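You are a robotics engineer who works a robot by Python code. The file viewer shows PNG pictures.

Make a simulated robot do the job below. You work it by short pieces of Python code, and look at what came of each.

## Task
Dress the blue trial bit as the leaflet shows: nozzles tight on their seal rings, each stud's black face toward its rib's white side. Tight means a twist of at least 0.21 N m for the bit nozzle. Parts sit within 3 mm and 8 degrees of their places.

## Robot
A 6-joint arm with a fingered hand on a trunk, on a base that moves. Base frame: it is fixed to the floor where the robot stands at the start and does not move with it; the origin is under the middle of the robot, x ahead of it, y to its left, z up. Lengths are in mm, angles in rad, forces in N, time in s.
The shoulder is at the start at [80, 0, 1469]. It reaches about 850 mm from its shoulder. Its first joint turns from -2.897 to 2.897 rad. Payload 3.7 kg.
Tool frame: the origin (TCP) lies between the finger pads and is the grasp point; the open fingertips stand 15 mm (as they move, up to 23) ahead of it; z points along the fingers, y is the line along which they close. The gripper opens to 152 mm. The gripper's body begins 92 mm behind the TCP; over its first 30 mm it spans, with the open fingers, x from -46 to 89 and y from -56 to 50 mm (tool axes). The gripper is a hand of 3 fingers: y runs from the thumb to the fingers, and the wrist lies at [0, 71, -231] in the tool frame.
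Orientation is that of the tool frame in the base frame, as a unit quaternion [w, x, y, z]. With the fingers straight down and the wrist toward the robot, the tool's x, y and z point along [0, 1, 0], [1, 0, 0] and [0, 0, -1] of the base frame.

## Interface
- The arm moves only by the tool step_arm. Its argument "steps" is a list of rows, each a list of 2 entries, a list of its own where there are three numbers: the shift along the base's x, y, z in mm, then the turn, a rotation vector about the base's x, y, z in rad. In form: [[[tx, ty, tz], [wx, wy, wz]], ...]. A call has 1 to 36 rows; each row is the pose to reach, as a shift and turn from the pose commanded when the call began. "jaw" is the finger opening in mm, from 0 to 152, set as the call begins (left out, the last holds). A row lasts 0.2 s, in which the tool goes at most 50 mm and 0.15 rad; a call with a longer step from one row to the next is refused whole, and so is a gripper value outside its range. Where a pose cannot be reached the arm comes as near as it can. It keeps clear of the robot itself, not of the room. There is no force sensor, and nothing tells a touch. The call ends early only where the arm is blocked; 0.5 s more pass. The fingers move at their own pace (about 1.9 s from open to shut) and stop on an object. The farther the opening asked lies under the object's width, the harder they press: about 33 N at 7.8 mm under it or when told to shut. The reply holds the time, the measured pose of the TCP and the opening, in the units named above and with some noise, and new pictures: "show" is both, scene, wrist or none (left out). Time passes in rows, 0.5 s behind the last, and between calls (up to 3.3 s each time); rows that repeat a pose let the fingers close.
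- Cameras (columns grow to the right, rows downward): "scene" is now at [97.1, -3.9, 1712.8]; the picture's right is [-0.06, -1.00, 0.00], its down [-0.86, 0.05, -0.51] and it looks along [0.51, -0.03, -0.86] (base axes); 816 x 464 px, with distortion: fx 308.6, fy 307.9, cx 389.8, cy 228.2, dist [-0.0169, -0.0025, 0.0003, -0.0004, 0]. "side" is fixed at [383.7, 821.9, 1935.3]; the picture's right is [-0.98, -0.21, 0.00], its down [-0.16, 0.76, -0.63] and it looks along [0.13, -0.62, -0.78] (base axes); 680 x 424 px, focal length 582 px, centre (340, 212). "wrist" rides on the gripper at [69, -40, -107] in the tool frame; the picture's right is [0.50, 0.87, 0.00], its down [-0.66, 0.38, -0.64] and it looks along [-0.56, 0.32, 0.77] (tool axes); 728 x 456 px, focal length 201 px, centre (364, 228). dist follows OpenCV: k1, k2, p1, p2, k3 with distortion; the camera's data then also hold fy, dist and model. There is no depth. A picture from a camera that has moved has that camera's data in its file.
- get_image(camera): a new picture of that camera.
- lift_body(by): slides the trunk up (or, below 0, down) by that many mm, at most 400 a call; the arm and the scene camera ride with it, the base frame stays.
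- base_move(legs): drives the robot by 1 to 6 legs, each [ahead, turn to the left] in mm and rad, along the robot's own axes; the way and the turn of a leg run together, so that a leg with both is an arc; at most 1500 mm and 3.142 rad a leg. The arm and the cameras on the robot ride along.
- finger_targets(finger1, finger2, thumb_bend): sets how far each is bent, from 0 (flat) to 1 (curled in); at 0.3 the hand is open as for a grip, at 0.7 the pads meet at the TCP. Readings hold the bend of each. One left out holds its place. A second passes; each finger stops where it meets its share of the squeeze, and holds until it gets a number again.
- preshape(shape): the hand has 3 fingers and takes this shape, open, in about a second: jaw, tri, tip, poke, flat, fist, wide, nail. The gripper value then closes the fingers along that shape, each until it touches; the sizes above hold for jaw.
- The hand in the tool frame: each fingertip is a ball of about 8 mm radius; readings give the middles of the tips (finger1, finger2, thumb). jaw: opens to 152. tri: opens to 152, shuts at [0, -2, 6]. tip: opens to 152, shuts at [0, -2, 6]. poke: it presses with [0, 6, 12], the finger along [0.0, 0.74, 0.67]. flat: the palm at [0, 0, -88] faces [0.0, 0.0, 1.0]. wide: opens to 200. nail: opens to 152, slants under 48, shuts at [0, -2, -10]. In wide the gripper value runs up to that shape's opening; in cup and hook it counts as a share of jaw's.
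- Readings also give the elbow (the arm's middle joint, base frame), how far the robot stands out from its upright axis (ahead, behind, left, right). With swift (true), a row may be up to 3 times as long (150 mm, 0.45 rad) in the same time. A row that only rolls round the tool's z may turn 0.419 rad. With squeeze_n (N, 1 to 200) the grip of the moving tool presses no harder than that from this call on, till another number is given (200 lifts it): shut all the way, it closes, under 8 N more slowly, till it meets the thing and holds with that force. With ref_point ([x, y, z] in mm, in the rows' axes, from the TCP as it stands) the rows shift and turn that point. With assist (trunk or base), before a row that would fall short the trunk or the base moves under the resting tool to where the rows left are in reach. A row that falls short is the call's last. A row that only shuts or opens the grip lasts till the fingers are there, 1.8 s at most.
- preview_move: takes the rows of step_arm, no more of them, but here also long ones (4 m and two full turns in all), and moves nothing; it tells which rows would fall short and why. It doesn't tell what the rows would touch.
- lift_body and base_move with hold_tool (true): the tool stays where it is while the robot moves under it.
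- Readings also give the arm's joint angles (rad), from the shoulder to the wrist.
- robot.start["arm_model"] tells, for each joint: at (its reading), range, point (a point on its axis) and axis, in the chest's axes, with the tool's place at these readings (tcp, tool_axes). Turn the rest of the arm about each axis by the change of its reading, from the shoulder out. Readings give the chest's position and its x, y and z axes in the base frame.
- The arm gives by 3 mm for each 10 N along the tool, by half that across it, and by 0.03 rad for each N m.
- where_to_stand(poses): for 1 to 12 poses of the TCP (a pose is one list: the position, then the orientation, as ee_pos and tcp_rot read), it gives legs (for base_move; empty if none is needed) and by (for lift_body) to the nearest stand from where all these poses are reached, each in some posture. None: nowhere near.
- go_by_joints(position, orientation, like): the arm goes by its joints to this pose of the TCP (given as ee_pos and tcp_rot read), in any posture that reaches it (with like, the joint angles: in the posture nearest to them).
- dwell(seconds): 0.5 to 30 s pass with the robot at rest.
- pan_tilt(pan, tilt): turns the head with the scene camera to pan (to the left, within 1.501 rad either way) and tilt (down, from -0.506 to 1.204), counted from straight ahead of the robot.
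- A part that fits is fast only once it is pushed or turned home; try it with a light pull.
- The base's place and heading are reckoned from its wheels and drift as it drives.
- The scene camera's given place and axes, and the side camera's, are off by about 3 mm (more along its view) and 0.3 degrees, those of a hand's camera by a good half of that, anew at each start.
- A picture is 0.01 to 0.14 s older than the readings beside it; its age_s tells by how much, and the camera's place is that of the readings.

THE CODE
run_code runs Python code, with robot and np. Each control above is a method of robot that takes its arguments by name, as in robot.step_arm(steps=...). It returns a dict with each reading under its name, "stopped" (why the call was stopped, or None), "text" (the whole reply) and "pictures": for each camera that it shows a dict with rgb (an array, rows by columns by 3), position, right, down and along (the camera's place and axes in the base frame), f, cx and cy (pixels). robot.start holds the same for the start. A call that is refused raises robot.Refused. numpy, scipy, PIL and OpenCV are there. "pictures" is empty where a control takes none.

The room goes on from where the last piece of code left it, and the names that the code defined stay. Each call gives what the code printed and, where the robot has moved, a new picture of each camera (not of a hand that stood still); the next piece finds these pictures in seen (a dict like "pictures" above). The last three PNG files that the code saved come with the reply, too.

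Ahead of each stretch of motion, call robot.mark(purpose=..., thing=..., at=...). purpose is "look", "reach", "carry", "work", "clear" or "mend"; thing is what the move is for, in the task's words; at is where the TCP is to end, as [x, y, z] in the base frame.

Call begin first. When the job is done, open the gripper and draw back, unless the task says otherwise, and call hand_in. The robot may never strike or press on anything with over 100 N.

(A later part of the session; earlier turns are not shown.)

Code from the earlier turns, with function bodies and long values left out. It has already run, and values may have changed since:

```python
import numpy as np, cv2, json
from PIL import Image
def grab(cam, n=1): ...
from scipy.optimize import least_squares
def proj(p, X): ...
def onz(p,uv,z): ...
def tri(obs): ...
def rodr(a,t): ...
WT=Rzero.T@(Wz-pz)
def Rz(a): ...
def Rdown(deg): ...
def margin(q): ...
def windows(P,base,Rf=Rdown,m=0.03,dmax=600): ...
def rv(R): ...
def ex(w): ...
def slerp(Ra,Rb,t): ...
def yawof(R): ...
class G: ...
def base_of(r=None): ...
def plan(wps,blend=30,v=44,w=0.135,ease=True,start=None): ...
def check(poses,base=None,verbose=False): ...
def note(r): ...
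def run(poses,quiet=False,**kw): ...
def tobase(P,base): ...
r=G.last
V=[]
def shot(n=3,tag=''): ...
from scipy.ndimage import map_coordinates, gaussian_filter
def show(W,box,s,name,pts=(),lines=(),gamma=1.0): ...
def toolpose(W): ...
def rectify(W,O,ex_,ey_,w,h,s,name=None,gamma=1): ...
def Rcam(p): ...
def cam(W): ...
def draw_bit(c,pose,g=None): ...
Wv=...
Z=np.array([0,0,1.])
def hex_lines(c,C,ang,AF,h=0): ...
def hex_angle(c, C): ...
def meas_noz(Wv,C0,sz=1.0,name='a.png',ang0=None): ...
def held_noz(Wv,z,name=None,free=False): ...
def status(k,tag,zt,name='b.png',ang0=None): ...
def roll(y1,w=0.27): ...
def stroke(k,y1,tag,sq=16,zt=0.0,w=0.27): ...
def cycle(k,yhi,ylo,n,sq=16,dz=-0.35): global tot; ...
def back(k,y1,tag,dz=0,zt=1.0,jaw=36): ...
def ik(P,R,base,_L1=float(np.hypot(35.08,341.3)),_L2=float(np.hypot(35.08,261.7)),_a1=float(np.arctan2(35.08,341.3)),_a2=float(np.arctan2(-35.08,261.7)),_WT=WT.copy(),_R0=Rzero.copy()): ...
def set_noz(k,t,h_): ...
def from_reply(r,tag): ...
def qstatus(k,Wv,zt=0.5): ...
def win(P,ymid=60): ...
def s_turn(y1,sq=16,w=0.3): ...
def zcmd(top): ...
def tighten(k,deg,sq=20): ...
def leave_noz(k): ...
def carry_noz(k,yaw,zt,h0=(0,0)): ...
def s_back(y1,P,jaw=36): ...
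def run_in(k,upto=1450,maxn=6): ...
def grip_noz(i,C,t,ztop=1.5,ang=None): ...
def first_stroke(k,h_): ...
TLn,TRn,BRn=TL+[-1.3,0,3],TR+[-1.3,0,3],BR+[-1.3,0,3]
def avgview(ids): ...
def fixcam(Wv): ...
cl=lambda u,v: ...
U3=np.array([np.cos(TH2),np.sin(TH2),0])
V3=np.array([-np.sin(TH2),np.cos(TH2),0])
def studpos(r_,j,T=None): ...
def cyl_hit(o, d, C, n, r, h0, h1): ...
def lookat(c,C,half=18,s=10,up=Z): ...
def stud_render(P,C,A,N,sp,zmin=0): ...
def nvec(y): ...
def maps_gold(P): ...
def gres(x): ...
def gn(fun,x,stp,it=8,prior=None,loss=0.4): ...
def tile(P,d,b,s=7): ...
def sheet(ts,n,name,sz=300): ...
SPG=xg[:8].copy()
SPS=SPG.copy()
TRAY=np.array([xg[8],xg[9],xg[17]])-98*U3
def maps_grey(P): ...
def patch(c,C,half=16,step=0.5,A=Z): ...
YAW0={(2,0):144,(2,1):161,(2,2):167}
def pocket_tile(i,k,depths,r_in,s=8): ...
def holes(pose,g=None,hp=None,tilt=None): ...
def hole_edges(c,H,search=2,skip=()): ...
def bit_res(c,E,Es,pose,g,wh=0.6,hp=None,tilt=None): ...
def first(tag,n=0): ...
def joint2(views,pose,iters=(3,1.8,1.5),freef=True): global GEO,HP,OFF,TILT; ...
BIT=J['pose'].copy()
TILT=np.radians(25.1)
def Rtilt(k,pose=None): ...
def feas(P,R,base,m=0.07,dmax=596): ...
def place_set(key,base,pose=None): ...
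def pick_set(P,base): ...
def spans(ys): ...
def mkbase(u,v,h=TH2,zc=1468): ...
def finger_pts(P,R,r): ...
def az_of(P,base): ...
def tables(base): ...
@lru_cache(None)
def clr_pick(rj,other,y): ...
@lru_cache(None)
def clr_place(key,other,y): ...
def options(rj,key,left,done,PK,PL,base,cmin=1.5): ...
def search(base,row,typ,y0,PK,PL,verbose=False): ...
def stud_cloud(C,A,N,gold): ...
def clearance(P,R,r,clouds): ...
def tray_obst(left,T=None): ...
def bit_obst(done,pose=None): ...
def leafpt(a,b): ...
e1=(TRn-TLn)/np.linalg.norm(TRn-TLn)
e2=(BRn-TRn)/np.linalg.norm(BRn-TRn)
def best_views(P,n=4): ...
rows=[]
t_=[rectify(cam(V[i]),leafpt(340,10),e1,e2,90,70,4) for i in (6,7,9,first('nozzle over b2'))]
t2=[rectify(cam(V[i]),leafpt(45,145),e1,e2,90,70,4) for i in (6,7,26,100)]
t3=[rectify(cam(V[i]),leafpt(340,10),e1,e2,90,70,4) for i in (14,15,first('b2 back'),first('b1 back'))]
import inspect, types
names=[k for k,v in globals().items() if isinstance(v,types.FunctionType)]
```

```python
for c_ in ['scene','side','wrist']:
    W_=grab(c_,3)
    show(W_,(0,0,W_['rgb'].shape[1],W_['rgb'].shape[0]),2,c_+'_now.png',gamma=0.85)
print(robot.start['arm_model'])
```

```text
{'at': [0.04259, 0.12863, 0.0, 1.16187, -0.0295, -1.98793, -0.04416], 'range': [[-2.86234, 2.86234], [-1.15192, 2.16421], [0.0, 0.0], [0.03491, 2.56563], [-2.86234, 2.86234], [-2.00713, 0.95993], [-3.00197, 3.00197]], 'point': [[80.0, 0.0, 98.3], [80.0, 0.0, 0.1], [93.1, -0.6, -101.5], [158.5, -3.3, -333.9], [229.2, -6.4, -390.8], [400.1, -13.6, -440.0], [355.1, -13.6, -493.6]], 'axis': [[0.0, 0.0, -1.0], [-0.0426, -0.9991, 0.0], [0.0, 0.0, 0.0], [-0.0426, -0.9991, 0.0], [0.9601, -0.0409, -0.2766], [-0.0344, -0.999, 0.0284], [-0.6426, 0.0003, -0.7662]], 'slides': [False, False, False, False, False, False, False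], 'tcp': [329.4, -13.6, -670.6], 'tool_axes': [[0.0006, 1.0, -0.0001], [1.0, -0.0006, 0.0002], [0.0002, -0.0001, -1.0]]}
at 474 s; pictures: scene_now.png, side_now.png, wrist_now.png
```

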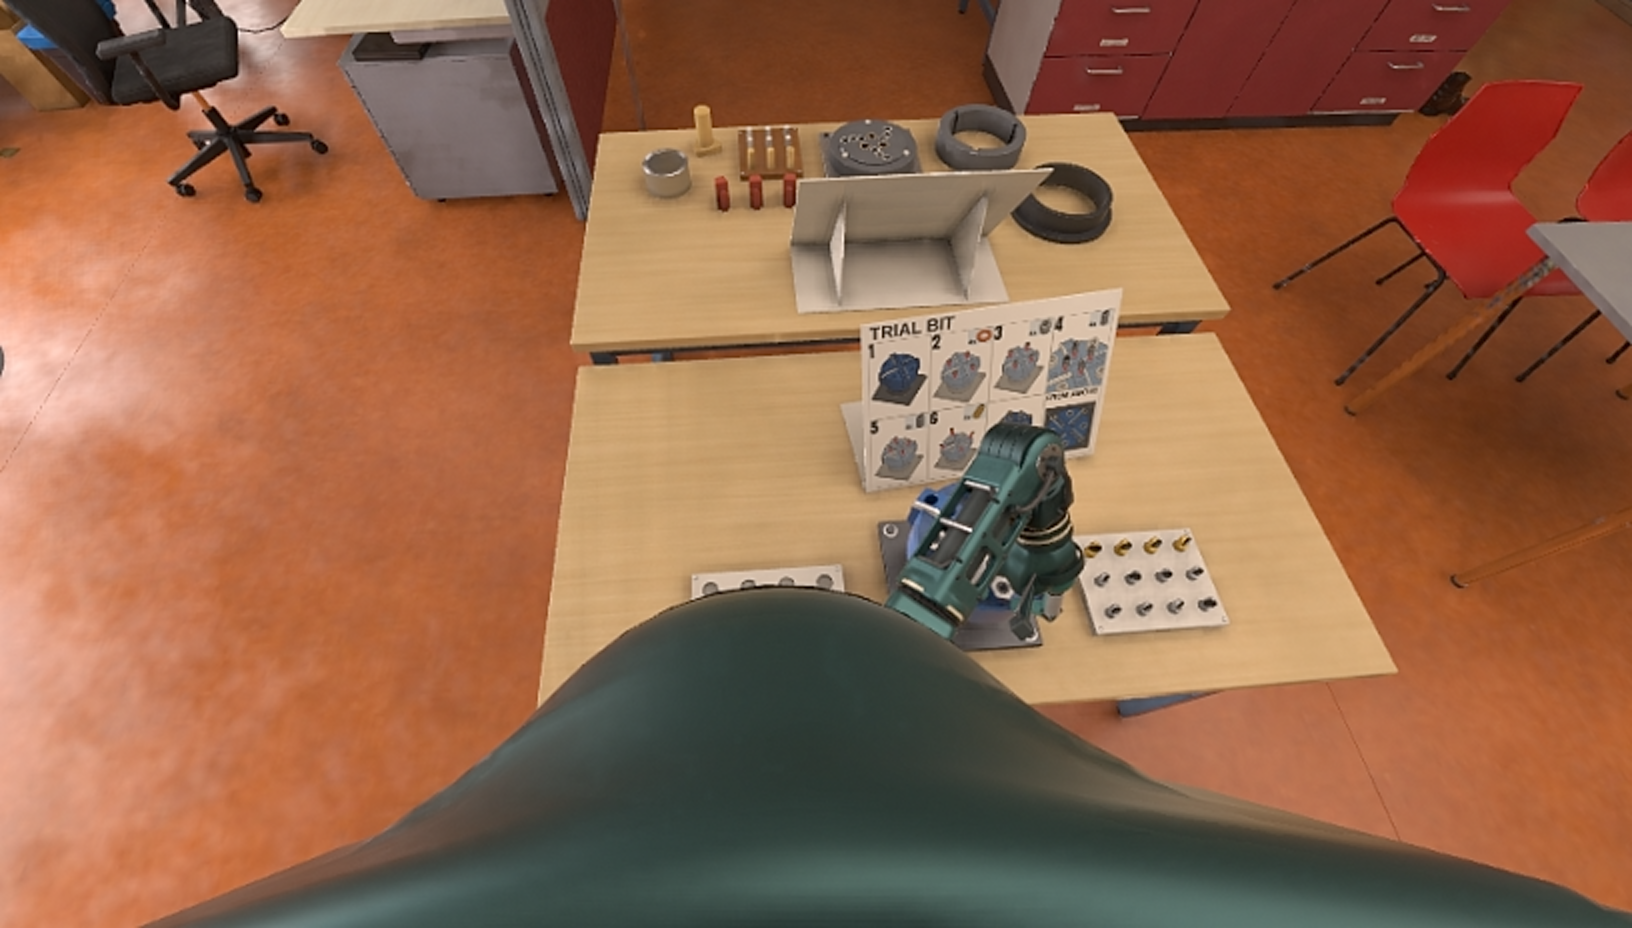

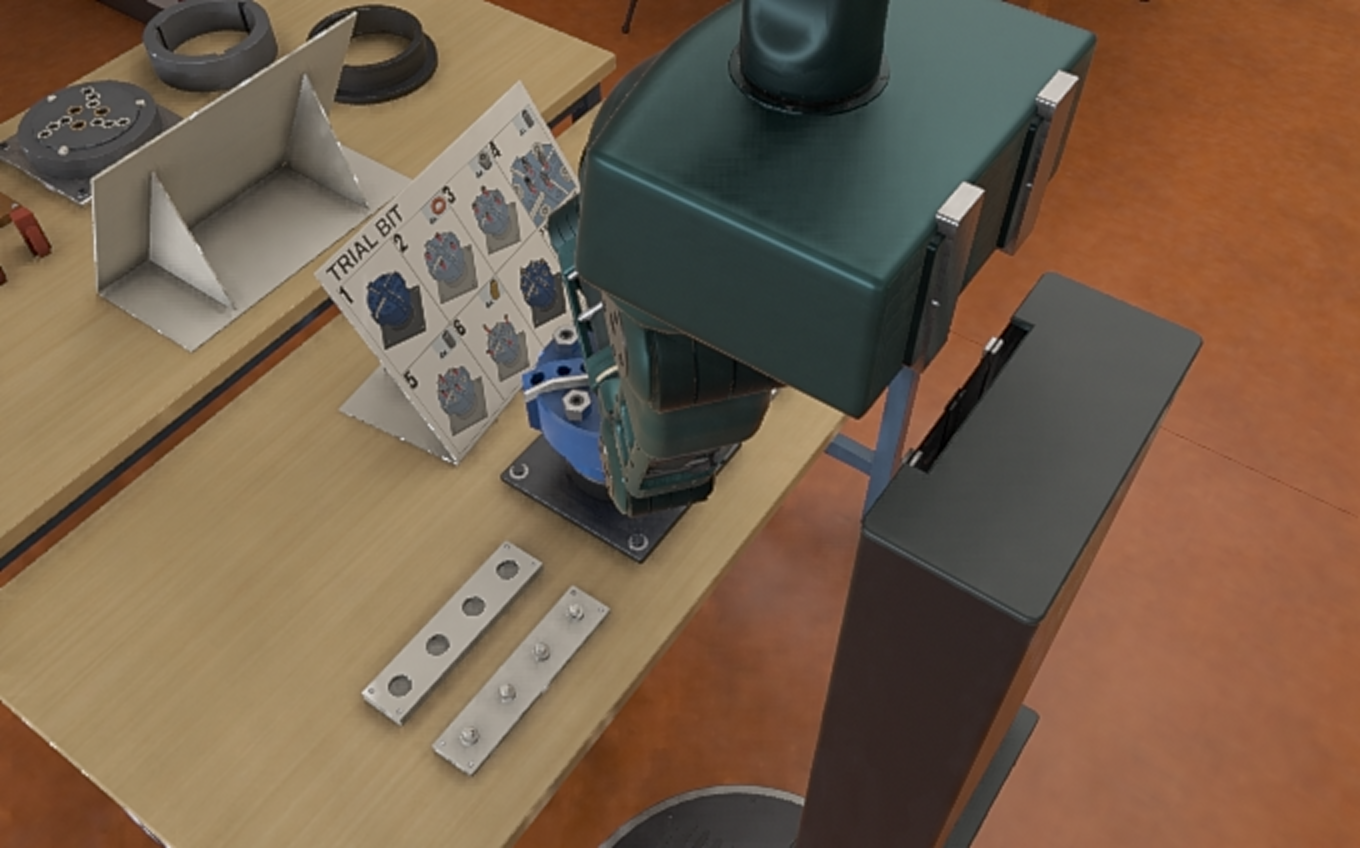

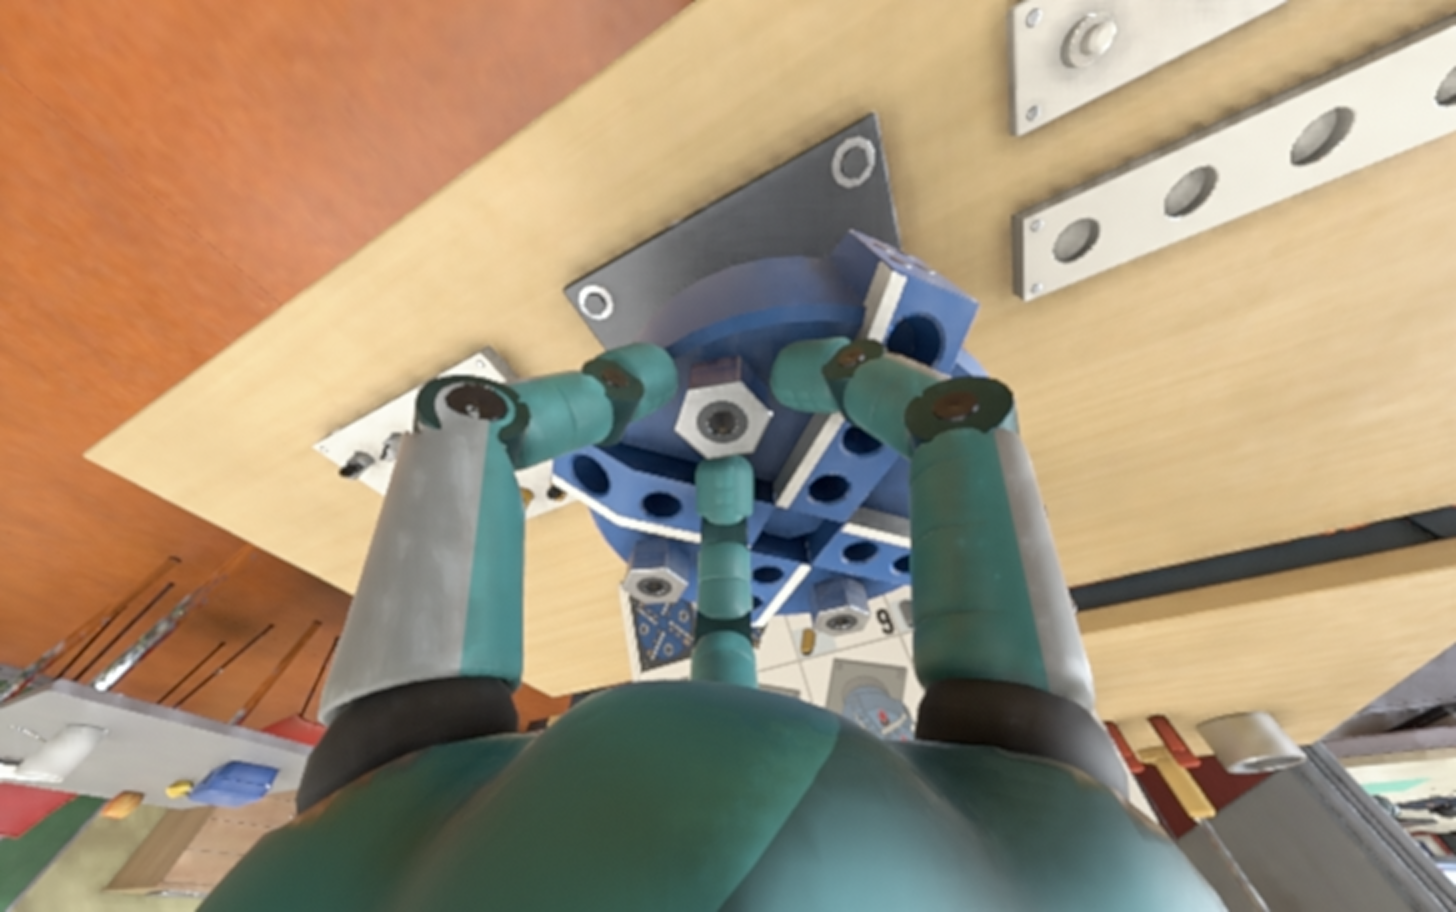

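```python
Sc=grab('scene',3); Sd=grab('side',3)
def uvz(X): return np.array([X@U3,X@V3,X[2]])
# leaflet corners (2x picture coordinates) in scene and side
pairs={'TL':((862,324),(316,271)),'TR':((1123,289),(521,81)),'BL':((866,491),(458,463))}
for nm,px,z_ in (('right table leg',(1457,581),0),('chair leg',(1338,384),0),('table corner FR',(1396,671),762),('table corner BR',(1215,334),762),('table foot',(1120,708),30)):
    print(nm,uvz(onz(Sc,np.array(px)/2,z_)))
for k_,(a_,b_) in pairs.items():
    try: print(k_,tri([(Sc,np.array(a_)/2),(Sd,np.array(b_)/2)]))
    except Exception as e: print(e)
```

```text
right table leg [  777.35 -1522.35    -0.  ]
chair leg [ 1501.97 -1539.27     0.  ]
table corner FR [ 448.07 -432.68  762.  ]
table corner BR [1118.69 -435.4   762.  ]
table foot [ 508.56 -377.84   30.  ]
TL (array([ 966.98,    1.42, 1071.03]), array([8.15, 8.15]))
TR (array([ 823.04, -294.72, 1135.26]), array([12.04, 12.04]))
BL (array([851.72,  15.82, 778.25]), array([11.63, 11.63]))
at 474 s; pictures: none, as the robot has not moved
```

```python
BLs=onz(Sc,np.array([866,491])/2,766); BRs=onz(Sc,np.array([1092,456])/2,766); print(uvz(BLs),uvz(BRs))
eL=(BRs-BLs)/np.linalg.norm(BRs-BLs)
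for z_ in (1000,1025,1050,1075):
    a_=onz(Sc,np.array([862,324])/2,z_); b_=onz(Sc,np.array([1123,289])/2,z_); print(z_,uvz(a_),uvz(b_),np.linalg.norm(a_-b_),np.linalg.norm(BRs-BLs),(a_-BLs)@eL)
print(uvz(BIT[:3]),uvz(TRAY))

def shoulder(base): return np.array([base[0]+80*np.cos(base[2]),base[1]+80*np.sin(base[2]),base[3]])
def Rof(yaw,tv=None): return Rdown(yaw) if tv is None or np.linalg.norm(tv)<1e-9 else ex(np.array(tv,float))@Rdown(yaw)
def tiltvec(k,pose=None):
    a=(BIT if pose is None else pose)[3]+k*np.pi/2; return TILT*np.array([-np.sin(a),np.cos(a),0])
def vpath(wps,blend):
    # wps rows: x,y,z,yaw,tx,ty,tz,vmax
    W_=np.array(wps,float); n=len(W_); out=[]; cur=W_[0]
    for i in range(1,n):
        a,b=W_[i-1].copy(),W_[i]; a[7]=b[7]; L=np.linalg.norm(b[:3]-a[:3]); bl=blend[i-1] if isinstance(blend,(list,tuple)) and i<n-1 else (blend if i<n-1 else 0)
        cur=cur.copy(); cur[7]=b[7]
        if bl>0:
            c=W_[i+1]; L2=np.linalg.norm(c[:3]-b[:3]); e=b+(a-b)*min(0.9 if i==1 else 0.5,bl/max(L,1e-6)); s=b+(c-b)*min(0.9 if i==n-2 else 0.5,bl/max(L2,1e-6)); s[7]=c[7]
            for t in np.linspace(0,1,30): out.append(cur+(e-cur)*t)
            for t in np.linspace(0,1,30): out.append((1-t)**2*e+2*t*(1-t)*b+t*t*s)
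            cur=s
        else:
            for t in np.linspace(0,1,30): out.append(cur+(b-cur)*t)
            cur=b
    D=np.array(out); d=np.diff(D,axis=0)
    c=np.r_[0,np.cumsum(np.maximum(np.maximum(np.linalg.norm(d[:,:3],axis=1)/D[1:,7],np.hypot(np.radians(d[:,3]),np.linalg.norm(d[:,4:7],axis=1))/0.135),1e-9))]
    t=np.linspace(0,c[-1],max(30,int(c[-1]*5))); return np.stack([np.interp(t,c,D[:,i]) for i in range(8)],1),c[-1]
def transit(wps,base=None,blend=25,w=0.135,qlim=-1.93,verbose=True):
    base=base or base_of(); D,T=vpath(wps,blend); S=shoulder(base); need=np.zeros(len(D)); axs=[]
    for i,x in enumerate(D):
        R=Rof(x[3],x[4:7]); a=x[:3]+R@WT-S; a[2]=0; a/=np.linalg.norm(a); ax=np.array([a[1],-a[0],0]); axs.append(ax)
        for t in np.radians(np.arange(0,50,1.0)):
            q=ik(x[:3],rodr(ax,t)@R,base)
            if q is None or q[5]>=qlim: break
        need[i]=t
    if need.max()>0:
        dt=T/(len(D)-1); idx=np.arange(len(D)); env=np.max(need[None,:]-0.055*dt*abs(idx[:,None]-idx[None,:]),1).clip(0)
        env=gaussian_filter(env,0.7/dt,mode='nearest'); env*=np.clip(np.minimum(idx,idx[::-1])*dt/1.5-0.7,0,1)
    else: env=need
    PR=[(x[:3],rodr(ax,t)@Rof(x[3],x[4:7]),x[7]) for x,ax,t in zip(D,axs,env)]
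    c=np.r_[0,np.cumsum([max(np.linalg.norm(b[0]-a[0])/b[2],np.linalg.norm(rv(b[1]@a[1].T))/w,1e-9) for a,b in zip(PR[:-1],PR[1:])])]; T=c[-1]
    if T>1.5: n=int(np.ceil(T+1)); wt=np.ones(n); wt[0]=wt[-1]=0.5
    else: n=max(1,int(np.ceil(T-1e-6))); wt=np.ones(n)
    out=[]
    for t in np.cumsum(wt)/wt.sum()*T:
        i=min(max(np.searchsorted(c,t),1),len(c)-1); f=np.clip((t-c[i-1])/(c[i]-c[i-1]),0,1)
        out.append((PR[i-1][0]+(PR[i][0]-PR[i-1][0])*f,slerp(PR[i-1][1],PR[i][1],f)))
    x=np.array(wps[-1],float); out[-1]=(x[:3],Rof(x[3],x[4:7]))
    if verbose:
        Q=[ik(p,R,base) for p,R in out]; dq=np.abs(np.diff(np.array([q for q in Q if q is not None]),axis=0)).max() if len(Q)>1 else 0
        print('rows',len(out),'relief %.0f'%np.degrees(env.max()),'margin %.2f'%min(map(margin,Q)),'max dq %.2f'%dq,'reach %.0f'%max(np.linalg.norm(p+R@WT-S) for p,R in out))
    return out
def wp(P,yaw,tv=(0,0,0),v=44): return [*P,yaw,*tv,v]
import time
def search2(base,y0,PK,PL,rows,typs,left0,done0,beam=400,cmin=1.5):
    states={(frozenset(),frozenset(),y0):(0,[])}; memo={}
    for typ in typs:
      for step in range(4-sum(d[0]==typ for d in done0)):
        new={}
        for (us,ds,y),(cst,path) in states.items():
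            left=[x for x in left0 if x not in us]; done=list(done0)+list(ds)
            for rj in left:
                if rj[0] not in rows[typ]: continue
                for k in range(4):
                    key=typ+str(k)
                    if key in done: continue
                    mk=(rj,key,frozenset(o for o in left if abs(o[0]-rj[0])+abs(o[1]-rj[1])==1),frozenset(o for o in done if o[0]==typ=='i' or (o[1]==key[1])))
                    if mk not in memo:
                        o=options(rj,key,left,done,PK,PL,base,cmin); s_={x[1] for x in o}; memo[mk]=[x for x in o if all(x[1]+d_ in s_ for d_ in(-4,4))][::2]
                    az=az_of(studpos(*rj),base)
                    for yp,yf,c1,c2 in memo[mk]:
                        cc_=cst+max(abs(yp-y),70)+max(abs(yf-yp),70)+40*((yp-az)*y<0)+40*((yp-az)*yf<0)+6*max(0,4-c1)+6*max(0,4-c2)+(60 if (typ,rj[0]) in (('i',1),('m',0)) else 0)
                        kk=(us|{rj},ds|{key},yf)
                        if kk not in new or new[kk][0]>cc_: new[kk]=(cc_,path+[(rj,key,yp,yf,round(c1,1),round(c2,1))])
        best={}
        for kk,v_ in sorted(new.items(),key=lambda a:a[1][0]):
            l=best.setdefault(kk[:2],[])
            if len(l)<4 and all(abs(kk[2]-o[0][2])>15 for o in l): l.append((kk,v_))
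        states=dict(sorted([x for l in best.values() for x in l],key=lambda a:a[1][0])[:beam])
    return min(states.values(),key=lambda a:a[0]) if states else (9999,[])
ALL=[(r_,j) for r_ in range(3) for j in range(4)]
for u_,v_ in ((255,30),(240,30)):
    t0=time.time(); b_=mkbase(u_,v_); PK,PL=tables(b_)
    c_,p_=search2(b_,100,PK,PL,{'i':(0,1),'m':(0,1),'g':(2,)},'img',ALL,[],beam=3000); print(u_,v_,c_,time.time()-t0)
    for x in p_: print('   ',x)
```

```text
[803.95 330.31 766.  ] [847.5  -83.64 766.  ]
1000 [ 973.3   341.66 1000.  ] [1022.45  -88.83 1000.  ] 433.28750727947437 416.23414800639193 6.433056014790823
1025 [ 950.62  347.59 1025.  ] [ 998.05  -67.81 1025.  ] 418.09083544728185 416.23414800639193 -1.8312185793739622
1050 [ 927.94  353.51 1050.  ] [ 973.64  -46.78 1050.  ] 402.8941636150893 416.23414800639193 -10.095493173538694
1075 [ 905.27  359.43 1075.  ] [ 949.24  -25.76 1075.  ] 387.69749178289663 416.23414800639193 -18.35976776770348
[627.76 215.42 933.08] [560.09  -9.66 776.55]
255 30 2493.454552612608 7.917169809341431
    ((1, 0), 'i2', 10, 122, np.float64(4.8), 9)
    ((0, 2), 'i3', 54, -110, np.float64(3.9), np.float64(8.6))
    ((0, 3), 'i0', -116, -124, 9, 9)
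    ((0, 1), 'i1', -156, -128, 9, 9)
    ((1, 1), 'm0', -142, -152, np.float64(7.5), np.float64(5.3))
    ((1, 2), 'm3', -140, 106, np.float64(8.7), np.float64(4.4))
    ((0, 0), 'm2', 18, 152, 9, np.float64(4.1))
    ((1, 3), 'm1', 114, 162, 9, np.float64(3.0))
    ((2, 1), 'g1', 100, 142, np.float64(4.5), np.float64(3.8))
    ((2, 2), 'g3', 32, -112, 9, 9)
    ((2, 0), 'g0', -118, -148, 9, 9)
    ((2, 3), 'g2', -218, -110, 9, 9)
240 30 2496.8787128054405 6.656697511672974
    ((1, 0), 'i2', 8, 120, np.float64(6.0), 9)
    ((0, 2), 'i3', 54, -110, np.float64(3.9), np.float64(8.6))
    ((0, 0), 'i0', -82, -128, np.float64(8.5), 9)
    ((0, 1), 'i1', -140, -112, 9, np.float64(6.3))
    ((0, 3), 'm3', -38, -136, 9, np.float64(3.8))
    ((1, 1), 'm0', -142, -152, np.float64(7.5), np.float64(5.3))
    ((1, 2), 'm2', -20, 136, np.float64(8.7), np.float64(4.4))
    ((1, 3), 'm1', 114, 162, 9, np.float64(3.0))
    ((2, 1), 'g1', 100, 142, np.float64(4.5), np.float64(3.8))
    ((2, 2), 'g3', 34, -110, np.float64(8.8), 9)
    ((2, 0), 'g0', -120, -150, 9, 9)
    ((2, 3), 'g2', -218, -110, 9, 9)
at 474 s; pictures: none, as the robot has not moved
```

```python
bA=base_of(); bB=mkbase(250,30,zc=bA[3])
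Pb=530*U3-70*V3+[0,0,1005]
Pa=np.array([bA[0],bA[1],0])+Rz(bA[2])@tobase(Pb,bB); ya=80+np.degrees(bA[2]-bB[2])
print(Pa,uvz(Pa),ik(Pa,Rdown(ya),bA), windows(Pb,bB))
y0=yawof(G.R)
ps=transit([wp(G.P,y0),wp(G.P+[0,0,48],y0,v=25),wp(Pa,ya)],blend=22)
for p,R in ps: print(uvz(p),round(yawof(R)),ik(p,R,bA))
d=np.array(bB[:2])-bA[:2]; hd=np.arctan2(d[1],d[0]); legs=[[0,float(hd-bA[2])],[float(np.linalg.norm(d)),0],[0,float(bB[2]-hd)]]; print(legs)
```

```text
[ 626.4   195.41 1005.  ] [ 509.75  413.17 1005.  ] [ 0.16 -0.26  0.    2.37 -0.66 -1.77 -2.19] [(62, 124), (140, 202)]
rows 12 relief 10 margin 0.00 max dq 0.19 reach 481
[555.7  216.   968.66] 13 [ 0.7   0.31  0.    1.56 -0.74 -1.97 -1.57]
[555.33 217.59 992.84] 13 [ 0.7   0.29  0.    1.69 -0.76 -2.01 -1.62]
[ 551.92  232.18 1004.09] 18 [ 0.67  0.19  0.    1.88 -0.75 -1.96 -1.65]
[ 547.3   252.02 1004.62] 25 [ 0.63  0.11  0.    1.98 -0.75 -1.92 -1.72]
[ 542.5   272.63 1004.67] 32 [ 0.59  0.08  0.    2.03 -0.75 -1.91 -1.82]
[ 537.72  293.16 1004.72] 39 [ 0.54  0.04  0.    2.07 -0.75 -1.91 -1.91]
[ 532.85  314.06 1004.77] 46 [ 0.49  0.    0.    2.12 -0.74 -1.9  -2.  ]
[ 527.77  335.83 1004.82] 53 [ 0.43 -0.05  0.    2.18 -0.73 -1.88 -2.07]
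[ 522.63  357.91 1004.87] 61 [ 0.37 -0.11  0.    2.24 -0.71 -1.85 -2.12]
[ 517.48  380.01 1004.92] 68 [ 0.29 -0.17  0.    2.3  -0.69 -1.82 -2.15]
[ 512.33  402.12 1004.97] 76 [ 0.21 -0.23  0.    2.35 -0.67 -1.79 -2.18]
[ 509.75  413.17 1005.  ] 80 [ 0.16 -0.26  0.    2.37 -0.66 -1.77 -2.19]
[[0, -1.523907580286048], [485.3857775038729, 0], [0, 1.5304313317721345]]
at 474 s; pictures: none, as the robot has not moved
```

```python
ps=transit([wp(G.P,y0),wp(G.P+[0,0,34],y0,v=25),wp(Pa,ya)],blend=14)
print([ (round(p[2]),round(margin(ik(p,R,bA)),2)) for p,R in ps])
assert check(ps)>0.015
robot.mark(purpose='clear',thing='nozzle',at=[round(float(x)) for x in Pa])
r=run(ps)
assert not r['stopped']
robot.mark(purpose='reach',thing='grey stud',at=[round(float(x)) for x in Pb])
h0=base_of()[2]
r=robot.base_move(legs=legs); note(r); print(r['text'])
bB=base_of(); print(bB,uvz(np.array([bB[0],bB[1],0])),np.degrees(bB[2]))
Wv=grab('wrist',3); p,R=toolpose(Wv); print(p,yawof(R),r['ee_pos'])
```

```text
rows 12 relief 7 margin 0.01 max dq 0.16 reach 482
[(968, np.float64(0.04)), (989, np.float64(0.01)), (992, np.float64(0.06)), (994, np.float64(0.09)), (995, np.float64(0.09)), (997, np.float64(0.1)), (998, np.float64(0.12)), (1000, np.float64(0.14)), (1001, np.float64(0.17)), (1003, np.float64(0.2)), (1004, np.float64(0.21)), (1005, np.float64(0.19))]
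Traceback (most recent call last):
  File "code87", line 3, in <module>
    assert check(ps)>0.015
           ^^^^^^^^^^^^^^^
AssertionError
at 474 s; pictures: none, as the robot has not moved
```

```python
ps=transit([wp(G.P,y0),wp(G.P+[0,0,30],y0,v=25),wp(Pa,ya)],blend=14)
print([ (round(p[2]),round(float(margin(ik(p,R,bA))),3)) for p,R in ps])
assert check(ps)>0.012
robot.mark(purpose='clear',thing='nozzle',at=[round(float(x)) for x in Pa])
r=run(ps)
assert not r['stopped']
robot.mark(purpose='reach',thing='grey stud',at=[round(float(x)) for x in Pb])
h0=base_of()[2]
r=robot.base_move(legs=legs); note(r); print(r['text'])
bB=base_of(); print(bB,uvz(np.array([bB[0],bB[1],0])),np.degrees(bB[2]))
Wv=grab('wrist',3); p,R=toolpose(Wv); print(p,yawof(R),r['ee_pos'])
```

```text
rows 11 relief 5 margin 0.02 max dq 0.15 reach 481
[(969, 0.037), (987, 0.019), (989, 0.076), (991, 0.088), (993, 0.093), (996, 0.113), (998, 0.141), (1000, 0.171), (1002, 0.199), (1004, 0.217), (1005, 0.191)]
t 476.5 stop None pos [628.6, 195.0, 1003.5] err [ 2.2  -0.41 -1.5 ] rerr(deg) [-0.3   0.49 -0.07] yaw 79.6 w 35.3 zc 1469.0
   tips [[22.5, 13.4, 5.8], [-21.7, 13.5, 5.7], [-0.5, -25.9, 5.7]] q [0.152, -0.25, 0.0, 2.363, -0.672, -1.777, -2.185]
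clock: 486.6
ee_pos: [478.7, -273.2, 1004.6]
tcp_rot: [-0.004, 0.101, 0.995, -0.002]
grip_width: 35.3
shape: jaw
bend: [0.6, 0.61, 0.61]
fingertips: [[22.5, 13.4, 5.8], [-21.7, 13.5, 5.7], [-0.5, -25.9, 5.7]]
joint angles: [0.15, -0.251, 0.0, 2.363, -0.67, -1.775, -2.19]
elbow: [288.8, -74.3, 1128.3]
trunk travel left (down, up): [-829.0, 11.0]
robot x, y, heading: [257.6, -66.7, -0.411]
stands out: [340.0, 268.0, 304.0, 304.0]
chest position: [257.2, -68.4, 1468.2]
chest axes: [[0.9171, -0.3988, 0.0], [0.3988, 0.9171, -0.0001], [0.0, 0.0001, 1.0]]
head pan, tilt: [-0.058, 1.038]
(257.2, -68.4, np.float64(-0.41018315901974156), 1468.2) [264.26  31.55   0.  ] -23.501763839174696
[ 476.98 -271.65 1004.44] 78.45484115649364 [478.7, -273.2, 1004.6]
at 487 s; pictures: scene, wrist, side
```

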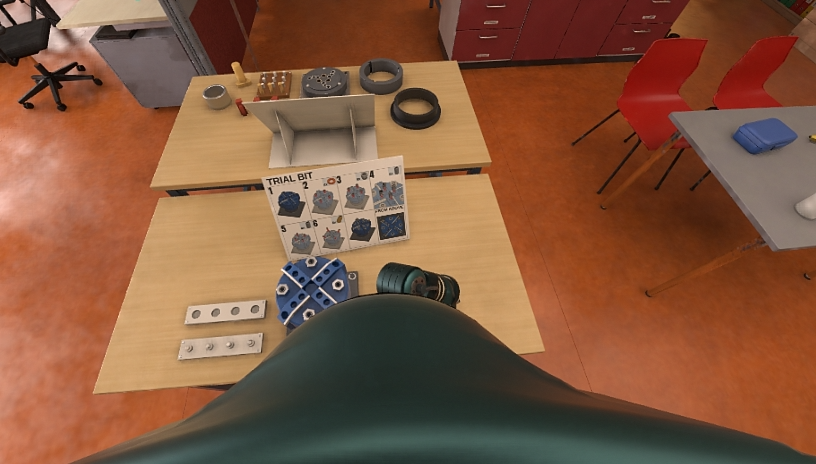

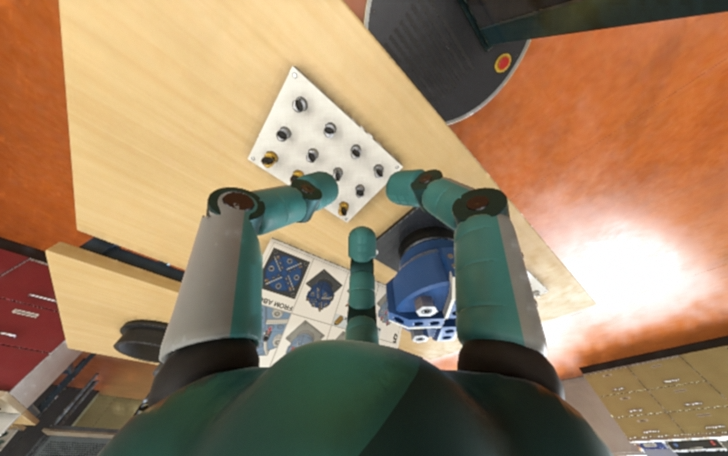

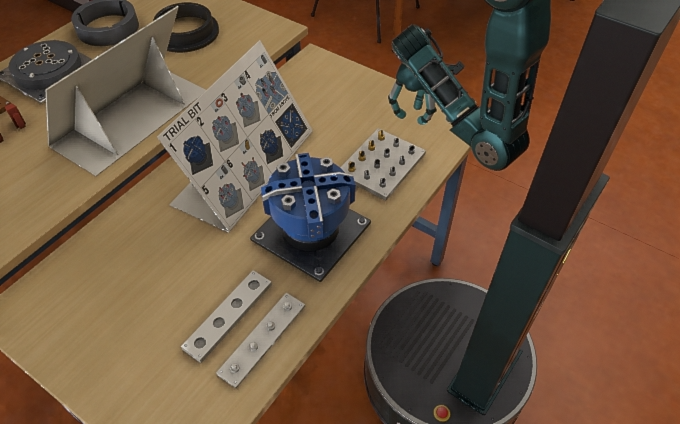

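```python
BITA=BIT.copy(); TRAYA=TRAY.copy(); U3A=U3.copy(); V3A=V3.copy(); YAWA=dict(YAW0)
# commanded pose carried over with the base
ps_=np.mean([toolpose(grab('wrist',1))[0] for _ in range(4)],0)
G.P=np.array([bB[0],bB[1],0])+Rz(bB[2])@tobase(Pa,bA); G.R=Rdown(ya+np.degrees(bB[2]-bA[2])); print(G.P,yawof(G.R),ps_)
WB=shot(6,'standB'); c=cam(WB); SB=grab('scene',8); SdB=grab('side',8)
pts=np.array([studpos(*x)+[0,0,17] for x in ALL])
show(WB,(230,50,480,360),4,'a.png',pts=[proj(c,pts)],lines=draw_bit(c,BIT),gamma=1.0)
show(SB,(250,230,400,350),8,'b.png',lines=draw_bit(SB,BIT),gamma=0.8)
show(SdB,(240,110,440,290),6,'c.png',gamma=0.7)
```

```text
[ 474.1  -271.76 1005.  ] 78.1982361608253 [ 476.98 -271.65 1004.44]
at 487 s; pictures: a.png, b.png, c.png
```

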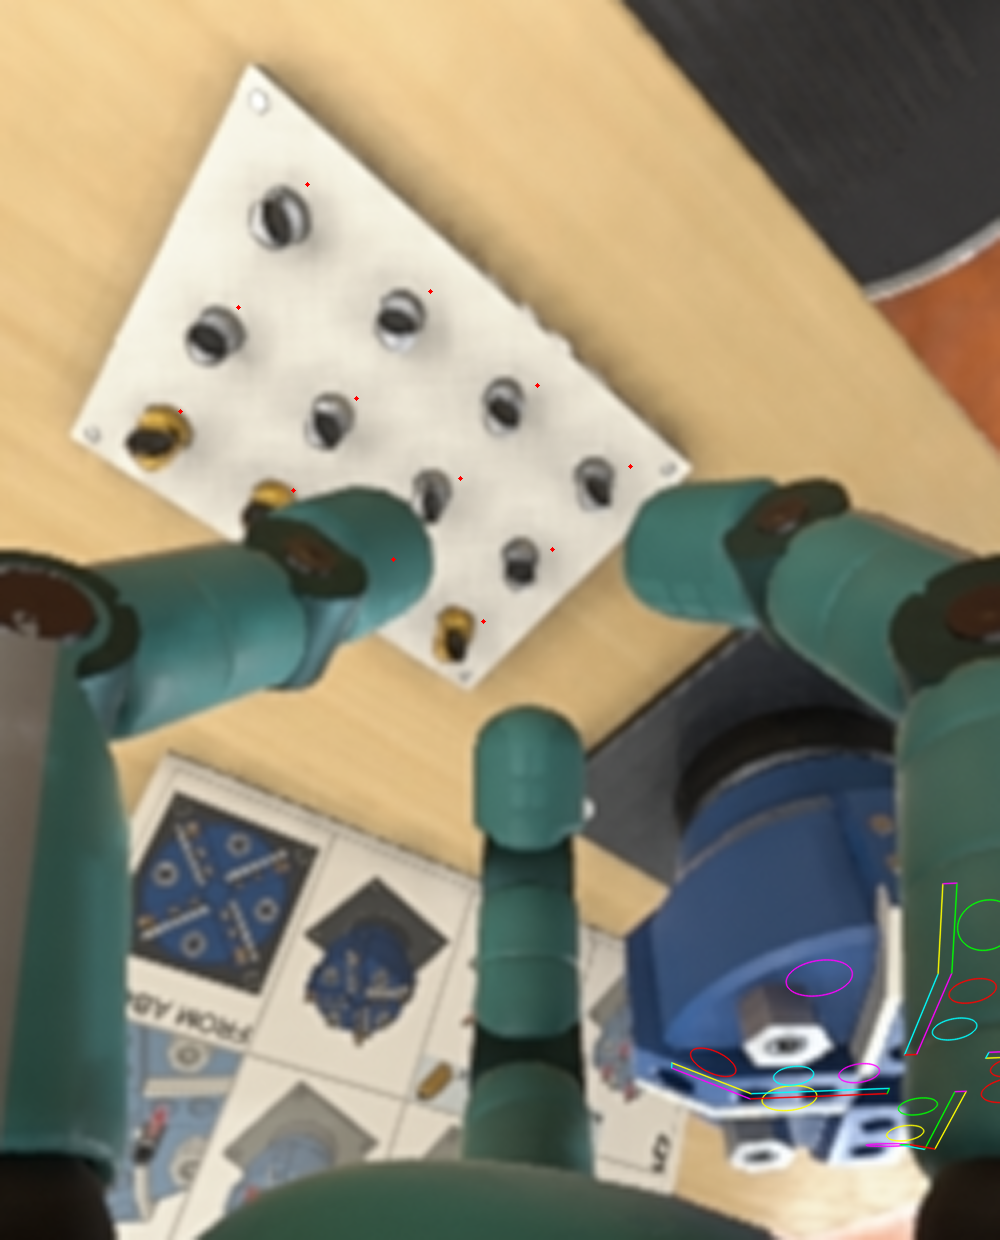

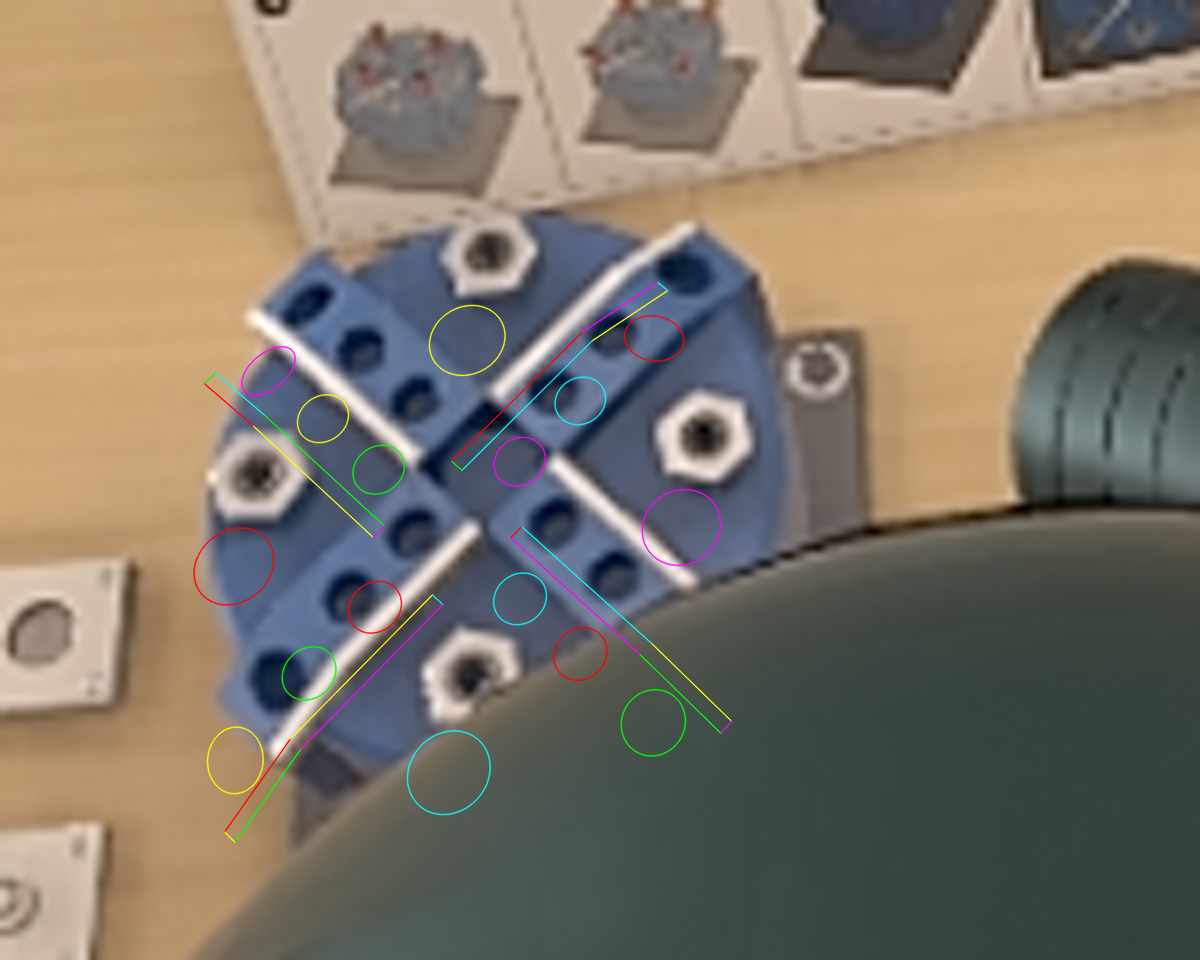

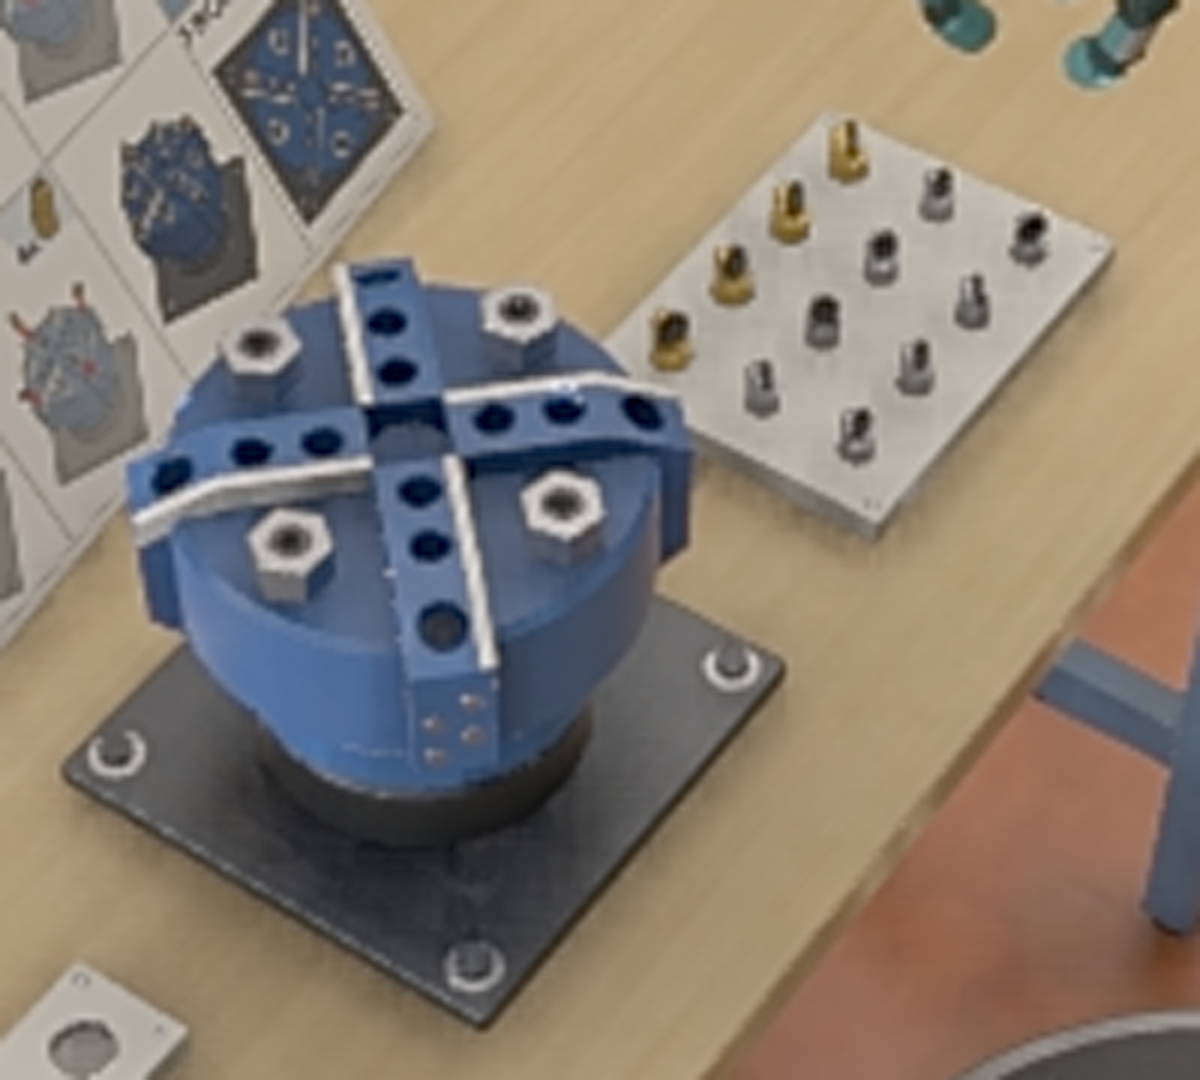

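```python
cw={(0,3):(280,217),(0,2):(400,318),(0,1):(504,406),(0,0):(595,485),(1,3):(214,337),(1,2):(328,424),(1,1):(430,497),(1,0):(520,567),(2,3):(155,441),(2,0):(454,639)}
nw={'b2':(788,1044),'b3':(762,1156)}; ns={'b0':(257,475),'b1':(470,676),'b2':(704,436),'b3':(489,252)}
HA=holes(BITA); SPA={x:studpos(*x) for x in ALL}
def Tf(x,X): return BITA[:3]+Rz(x[2])@(X-BITA[:3])+[x[0],x[1],0]
def rs(x):
    o=[]
    for k_,u in cw.items(): o+=list(proj(c,Tf(x,SPA[k_]+[0,0,(19 if k_[0]==2 else 17)+x[3]]+1.0*nvec(YAWA[k_])))[0]-(np.array(u)/4+[230,50]))
    for k_,u in nw.items(): o+=list(proj(c,Tf(x,HA[k_][0]+[0,0,19.3]))[0]-(np.array(u)/4+[230,50]))
    for k_,u in ns.items(): o+=list(0.4*(proj(SB,Tf(x,HA[k_][0]+[0,0,19.3]))[0]-(np.array(u)/8+[250,230])))
    return np.array(o)
s=least_squares(rs,[0,0,0,0]); print(s.x,np.degrees(s.x[2])); print(s.fun.reshape(-1,2).round(1))
xT=s.x
BIT=np.r_[Tf(xT,BITA[:3]),BITA[3]+xT[2]]; TRAY=Tf(xT,TRAYA); U3=Rz(xT[2])@U3A; V3=Rz(xT[2])@V3A; YAW0={k_:v_+np.degrees(xT[2]) for k_,v_ in YAWA.items()}
print(BIT,TRAY,uvz(BIT[:3]),uvz(TRAY),uvz(np.array([bB[0],bB[1],0])))
print(uvz(np.array([bB[0],bB[1],0]))-uvz(BIT[:3])+[627.8,215.4,933])
ts=[]
for x in ALL: ts.append(lookat(c,studpos(*x)+[0,0,14],20,7,up=U3))
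sheet(ts,4,'a.png',280)
show(WB,(230,50,480,360),4,'b.png',pts=[proj(c,np.array([studpos(*x)+[0,0,17] for x in ALL]))],lines=draw_bit(c,BIT),gamma=1.0)
```

```text
[ 16.76 -10.58  -0.01  -4.52] -0.31264982852175294
[[-0.2  0.9]
 [-0.7  0.6]
 [-0.3  0.8]
 [ 0.1  0.7]
 [-0.2 -0.6]
 [ 0.4 -0.4]
 [ 0.4  0.6]
 [ 0.  -0.3]
 [-0.1 -1.7]
 [ 0.4 -0.4]
 [-0.4 -0.8]
 [-0.4 -0.9]
 [-1.2  0.6]
 [-1.1  0.8]
 [-1.   0.7]
 [-1.   0.6]]
[679.68 -42.55 933.08   0.4 ] [ 532.59 -225.85  776.55] [646.08 215.31 933.08] [578.41  -9.77 776.55] [264.09  32.99   0.  ]
[245.81  33.08  -0.08]
at 487 s; pictures: a.png, b.png
```

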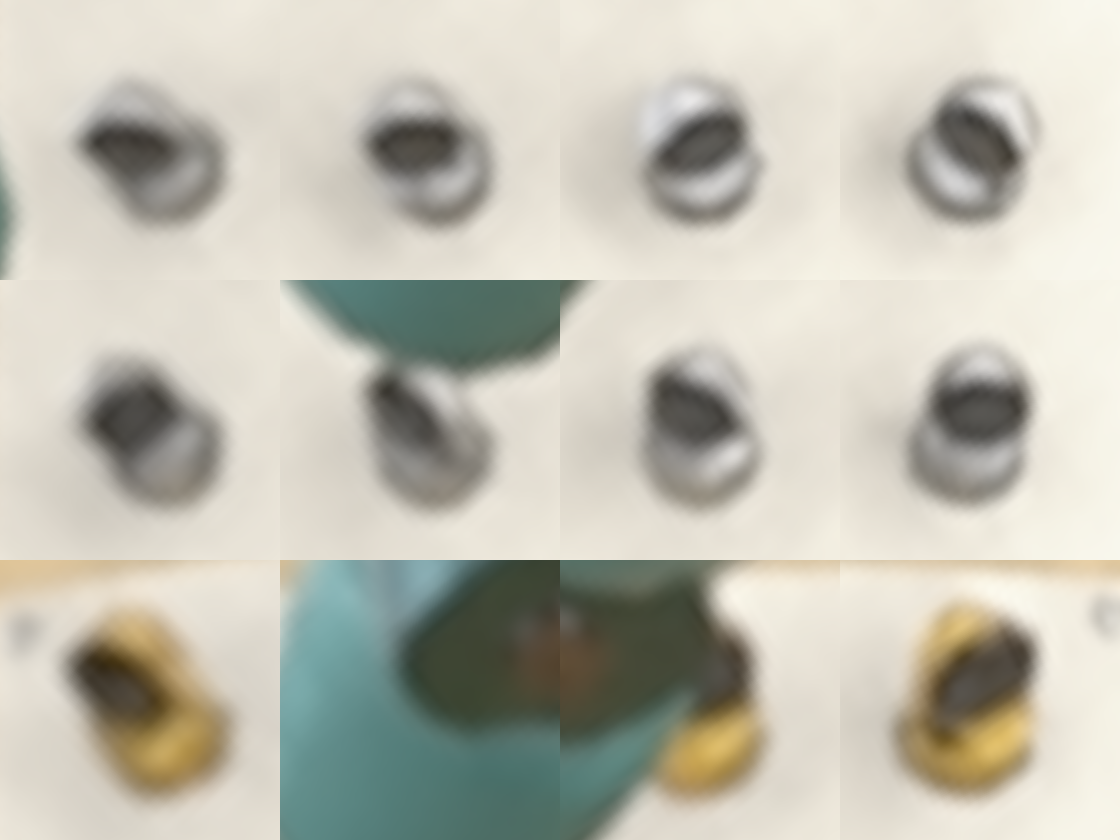

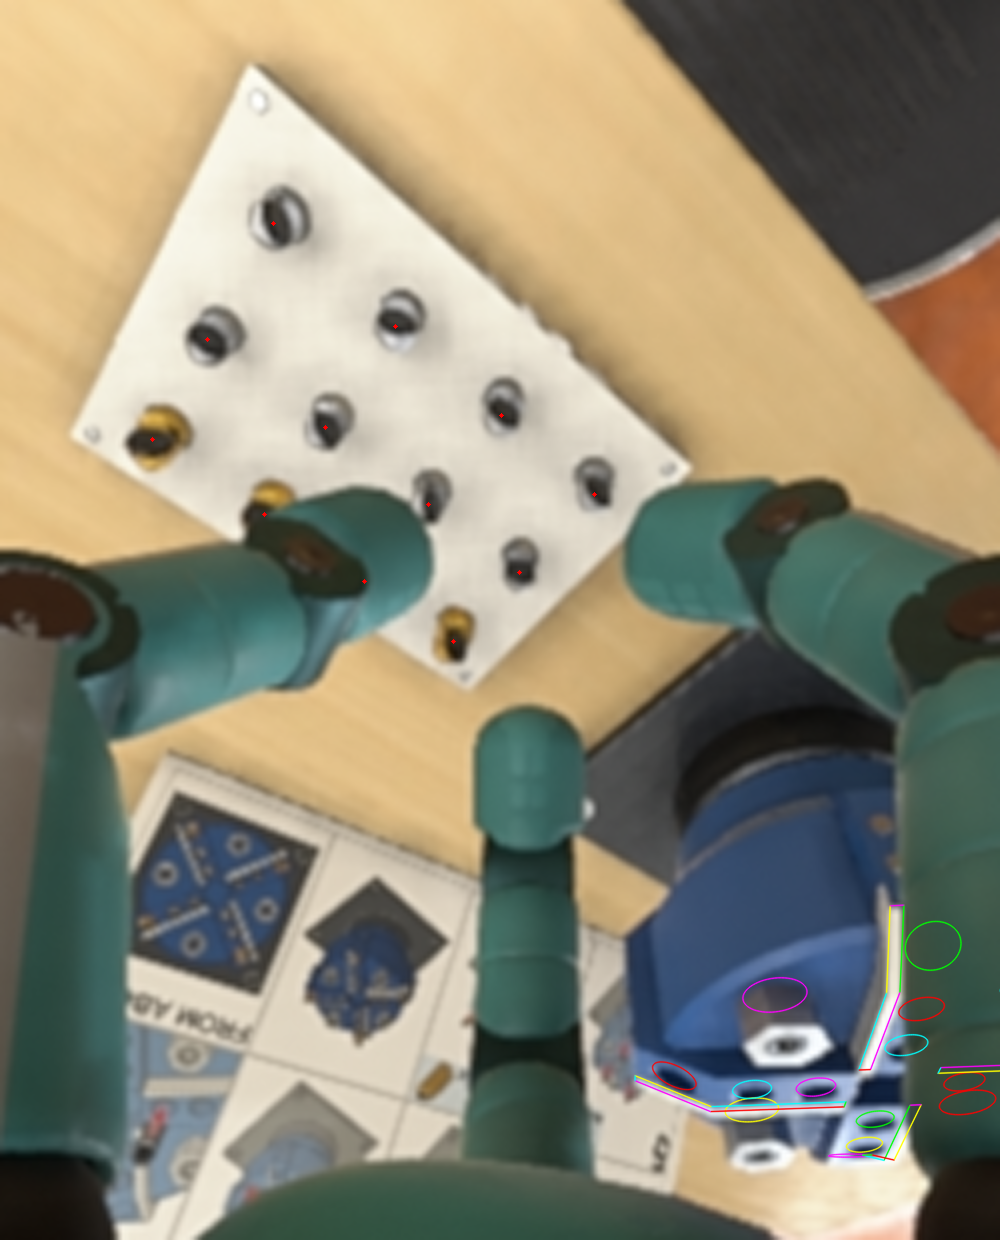

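```python
def fit_disc(c,C,yaw,gold,sp=None,A=Z,e1=None,e2=None,fitz=False):
    sp=(SPG if gold else SPS) if sp is None else sp
    e1=np.array([1.,0,0]) if e1 is None else e1; e2=np.cross(A,e1)
    P=patch(c,C+12*A,15,0.5,A); f=P['img']
    tl=gaussian_filter(((f[...,1]>f[...,0]*1.15+4)&(f[...,2]>f[...,0]*1.1)).astype(float),1.0)<0.1
    pd=(maps_gold(P) if gold else maps_grey(P))[0]
    def mod(x): return stud_render(P,C+x[0]*e1+x[1]*e2,A,np.cos(np.radians(x[2]))*e1+np.sin(np.radians(x[2]))*e2,sp)
    def fun(x): return ((mod(x)[0]-pd)*tl).ravel()
    x,rms=gn(fun,[0,0,yaw],np.array([0.5,0.5,4.]),it=10)
    return C+x[0]*e1+x[1]*e2,x[2],rms,tile(P,*mod(x),s=10)
ts=[]; MB={}
for x in ALL:
    if x in((2,1),(2,2)): continue
    C,y,rms,t=fit_disc(c,studpos(*x)+[-2,1,0],YAW0[x],x[0]==2); ts.append(t); MB[x]=(C,y)
    print(x,uvz(C)-uvz(studpos(*x)),'yaw %.1f (was %.1f) rms %.3f'%(y,YAW0[x],rms))
sheet(ts,4,'a.png',300)
```

```text
(0, 0) [-1.57 -0.72  0.  ] yaw 165.3 (was 159.0) rms 0.135
(0, 1) [-0.94 -0.01  0.  ] yaw 170.4 (was 175.3) rms 0.110
(0, 2) [-0.83  0.5   0.  ] yaw 184.5 (was 186.2) rms 0.095
(0, 3) [-0.46  0.36  0.  ] yaw 119.3 (was 121.7) rms 0.110
(1, 0) [-0.76  0.32  0.  ] yaw 201.8 (was 182.1) rms 0.147
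(1, 1) [-2.36 -0.91  0.  ] yaw 126.6 (was 122.9) rms 0.147
(1, 2) [0.54 0.98 0.  ] yaw 139.7 (was 136.3) rms 0.102
(1, 3) [0.81 0.73 0.  ] yaw 155.9 (was 154.8) rms 0.108
(2, 0) [0.56 1.54 0.  ] yaw 128.0 (was 143.7) rms 0.078
(2, 3) [0.98 1.27 0.  ] yaw 192.2 (was 186.0) rms 0.070
at 487 s; pictures: a.png
```

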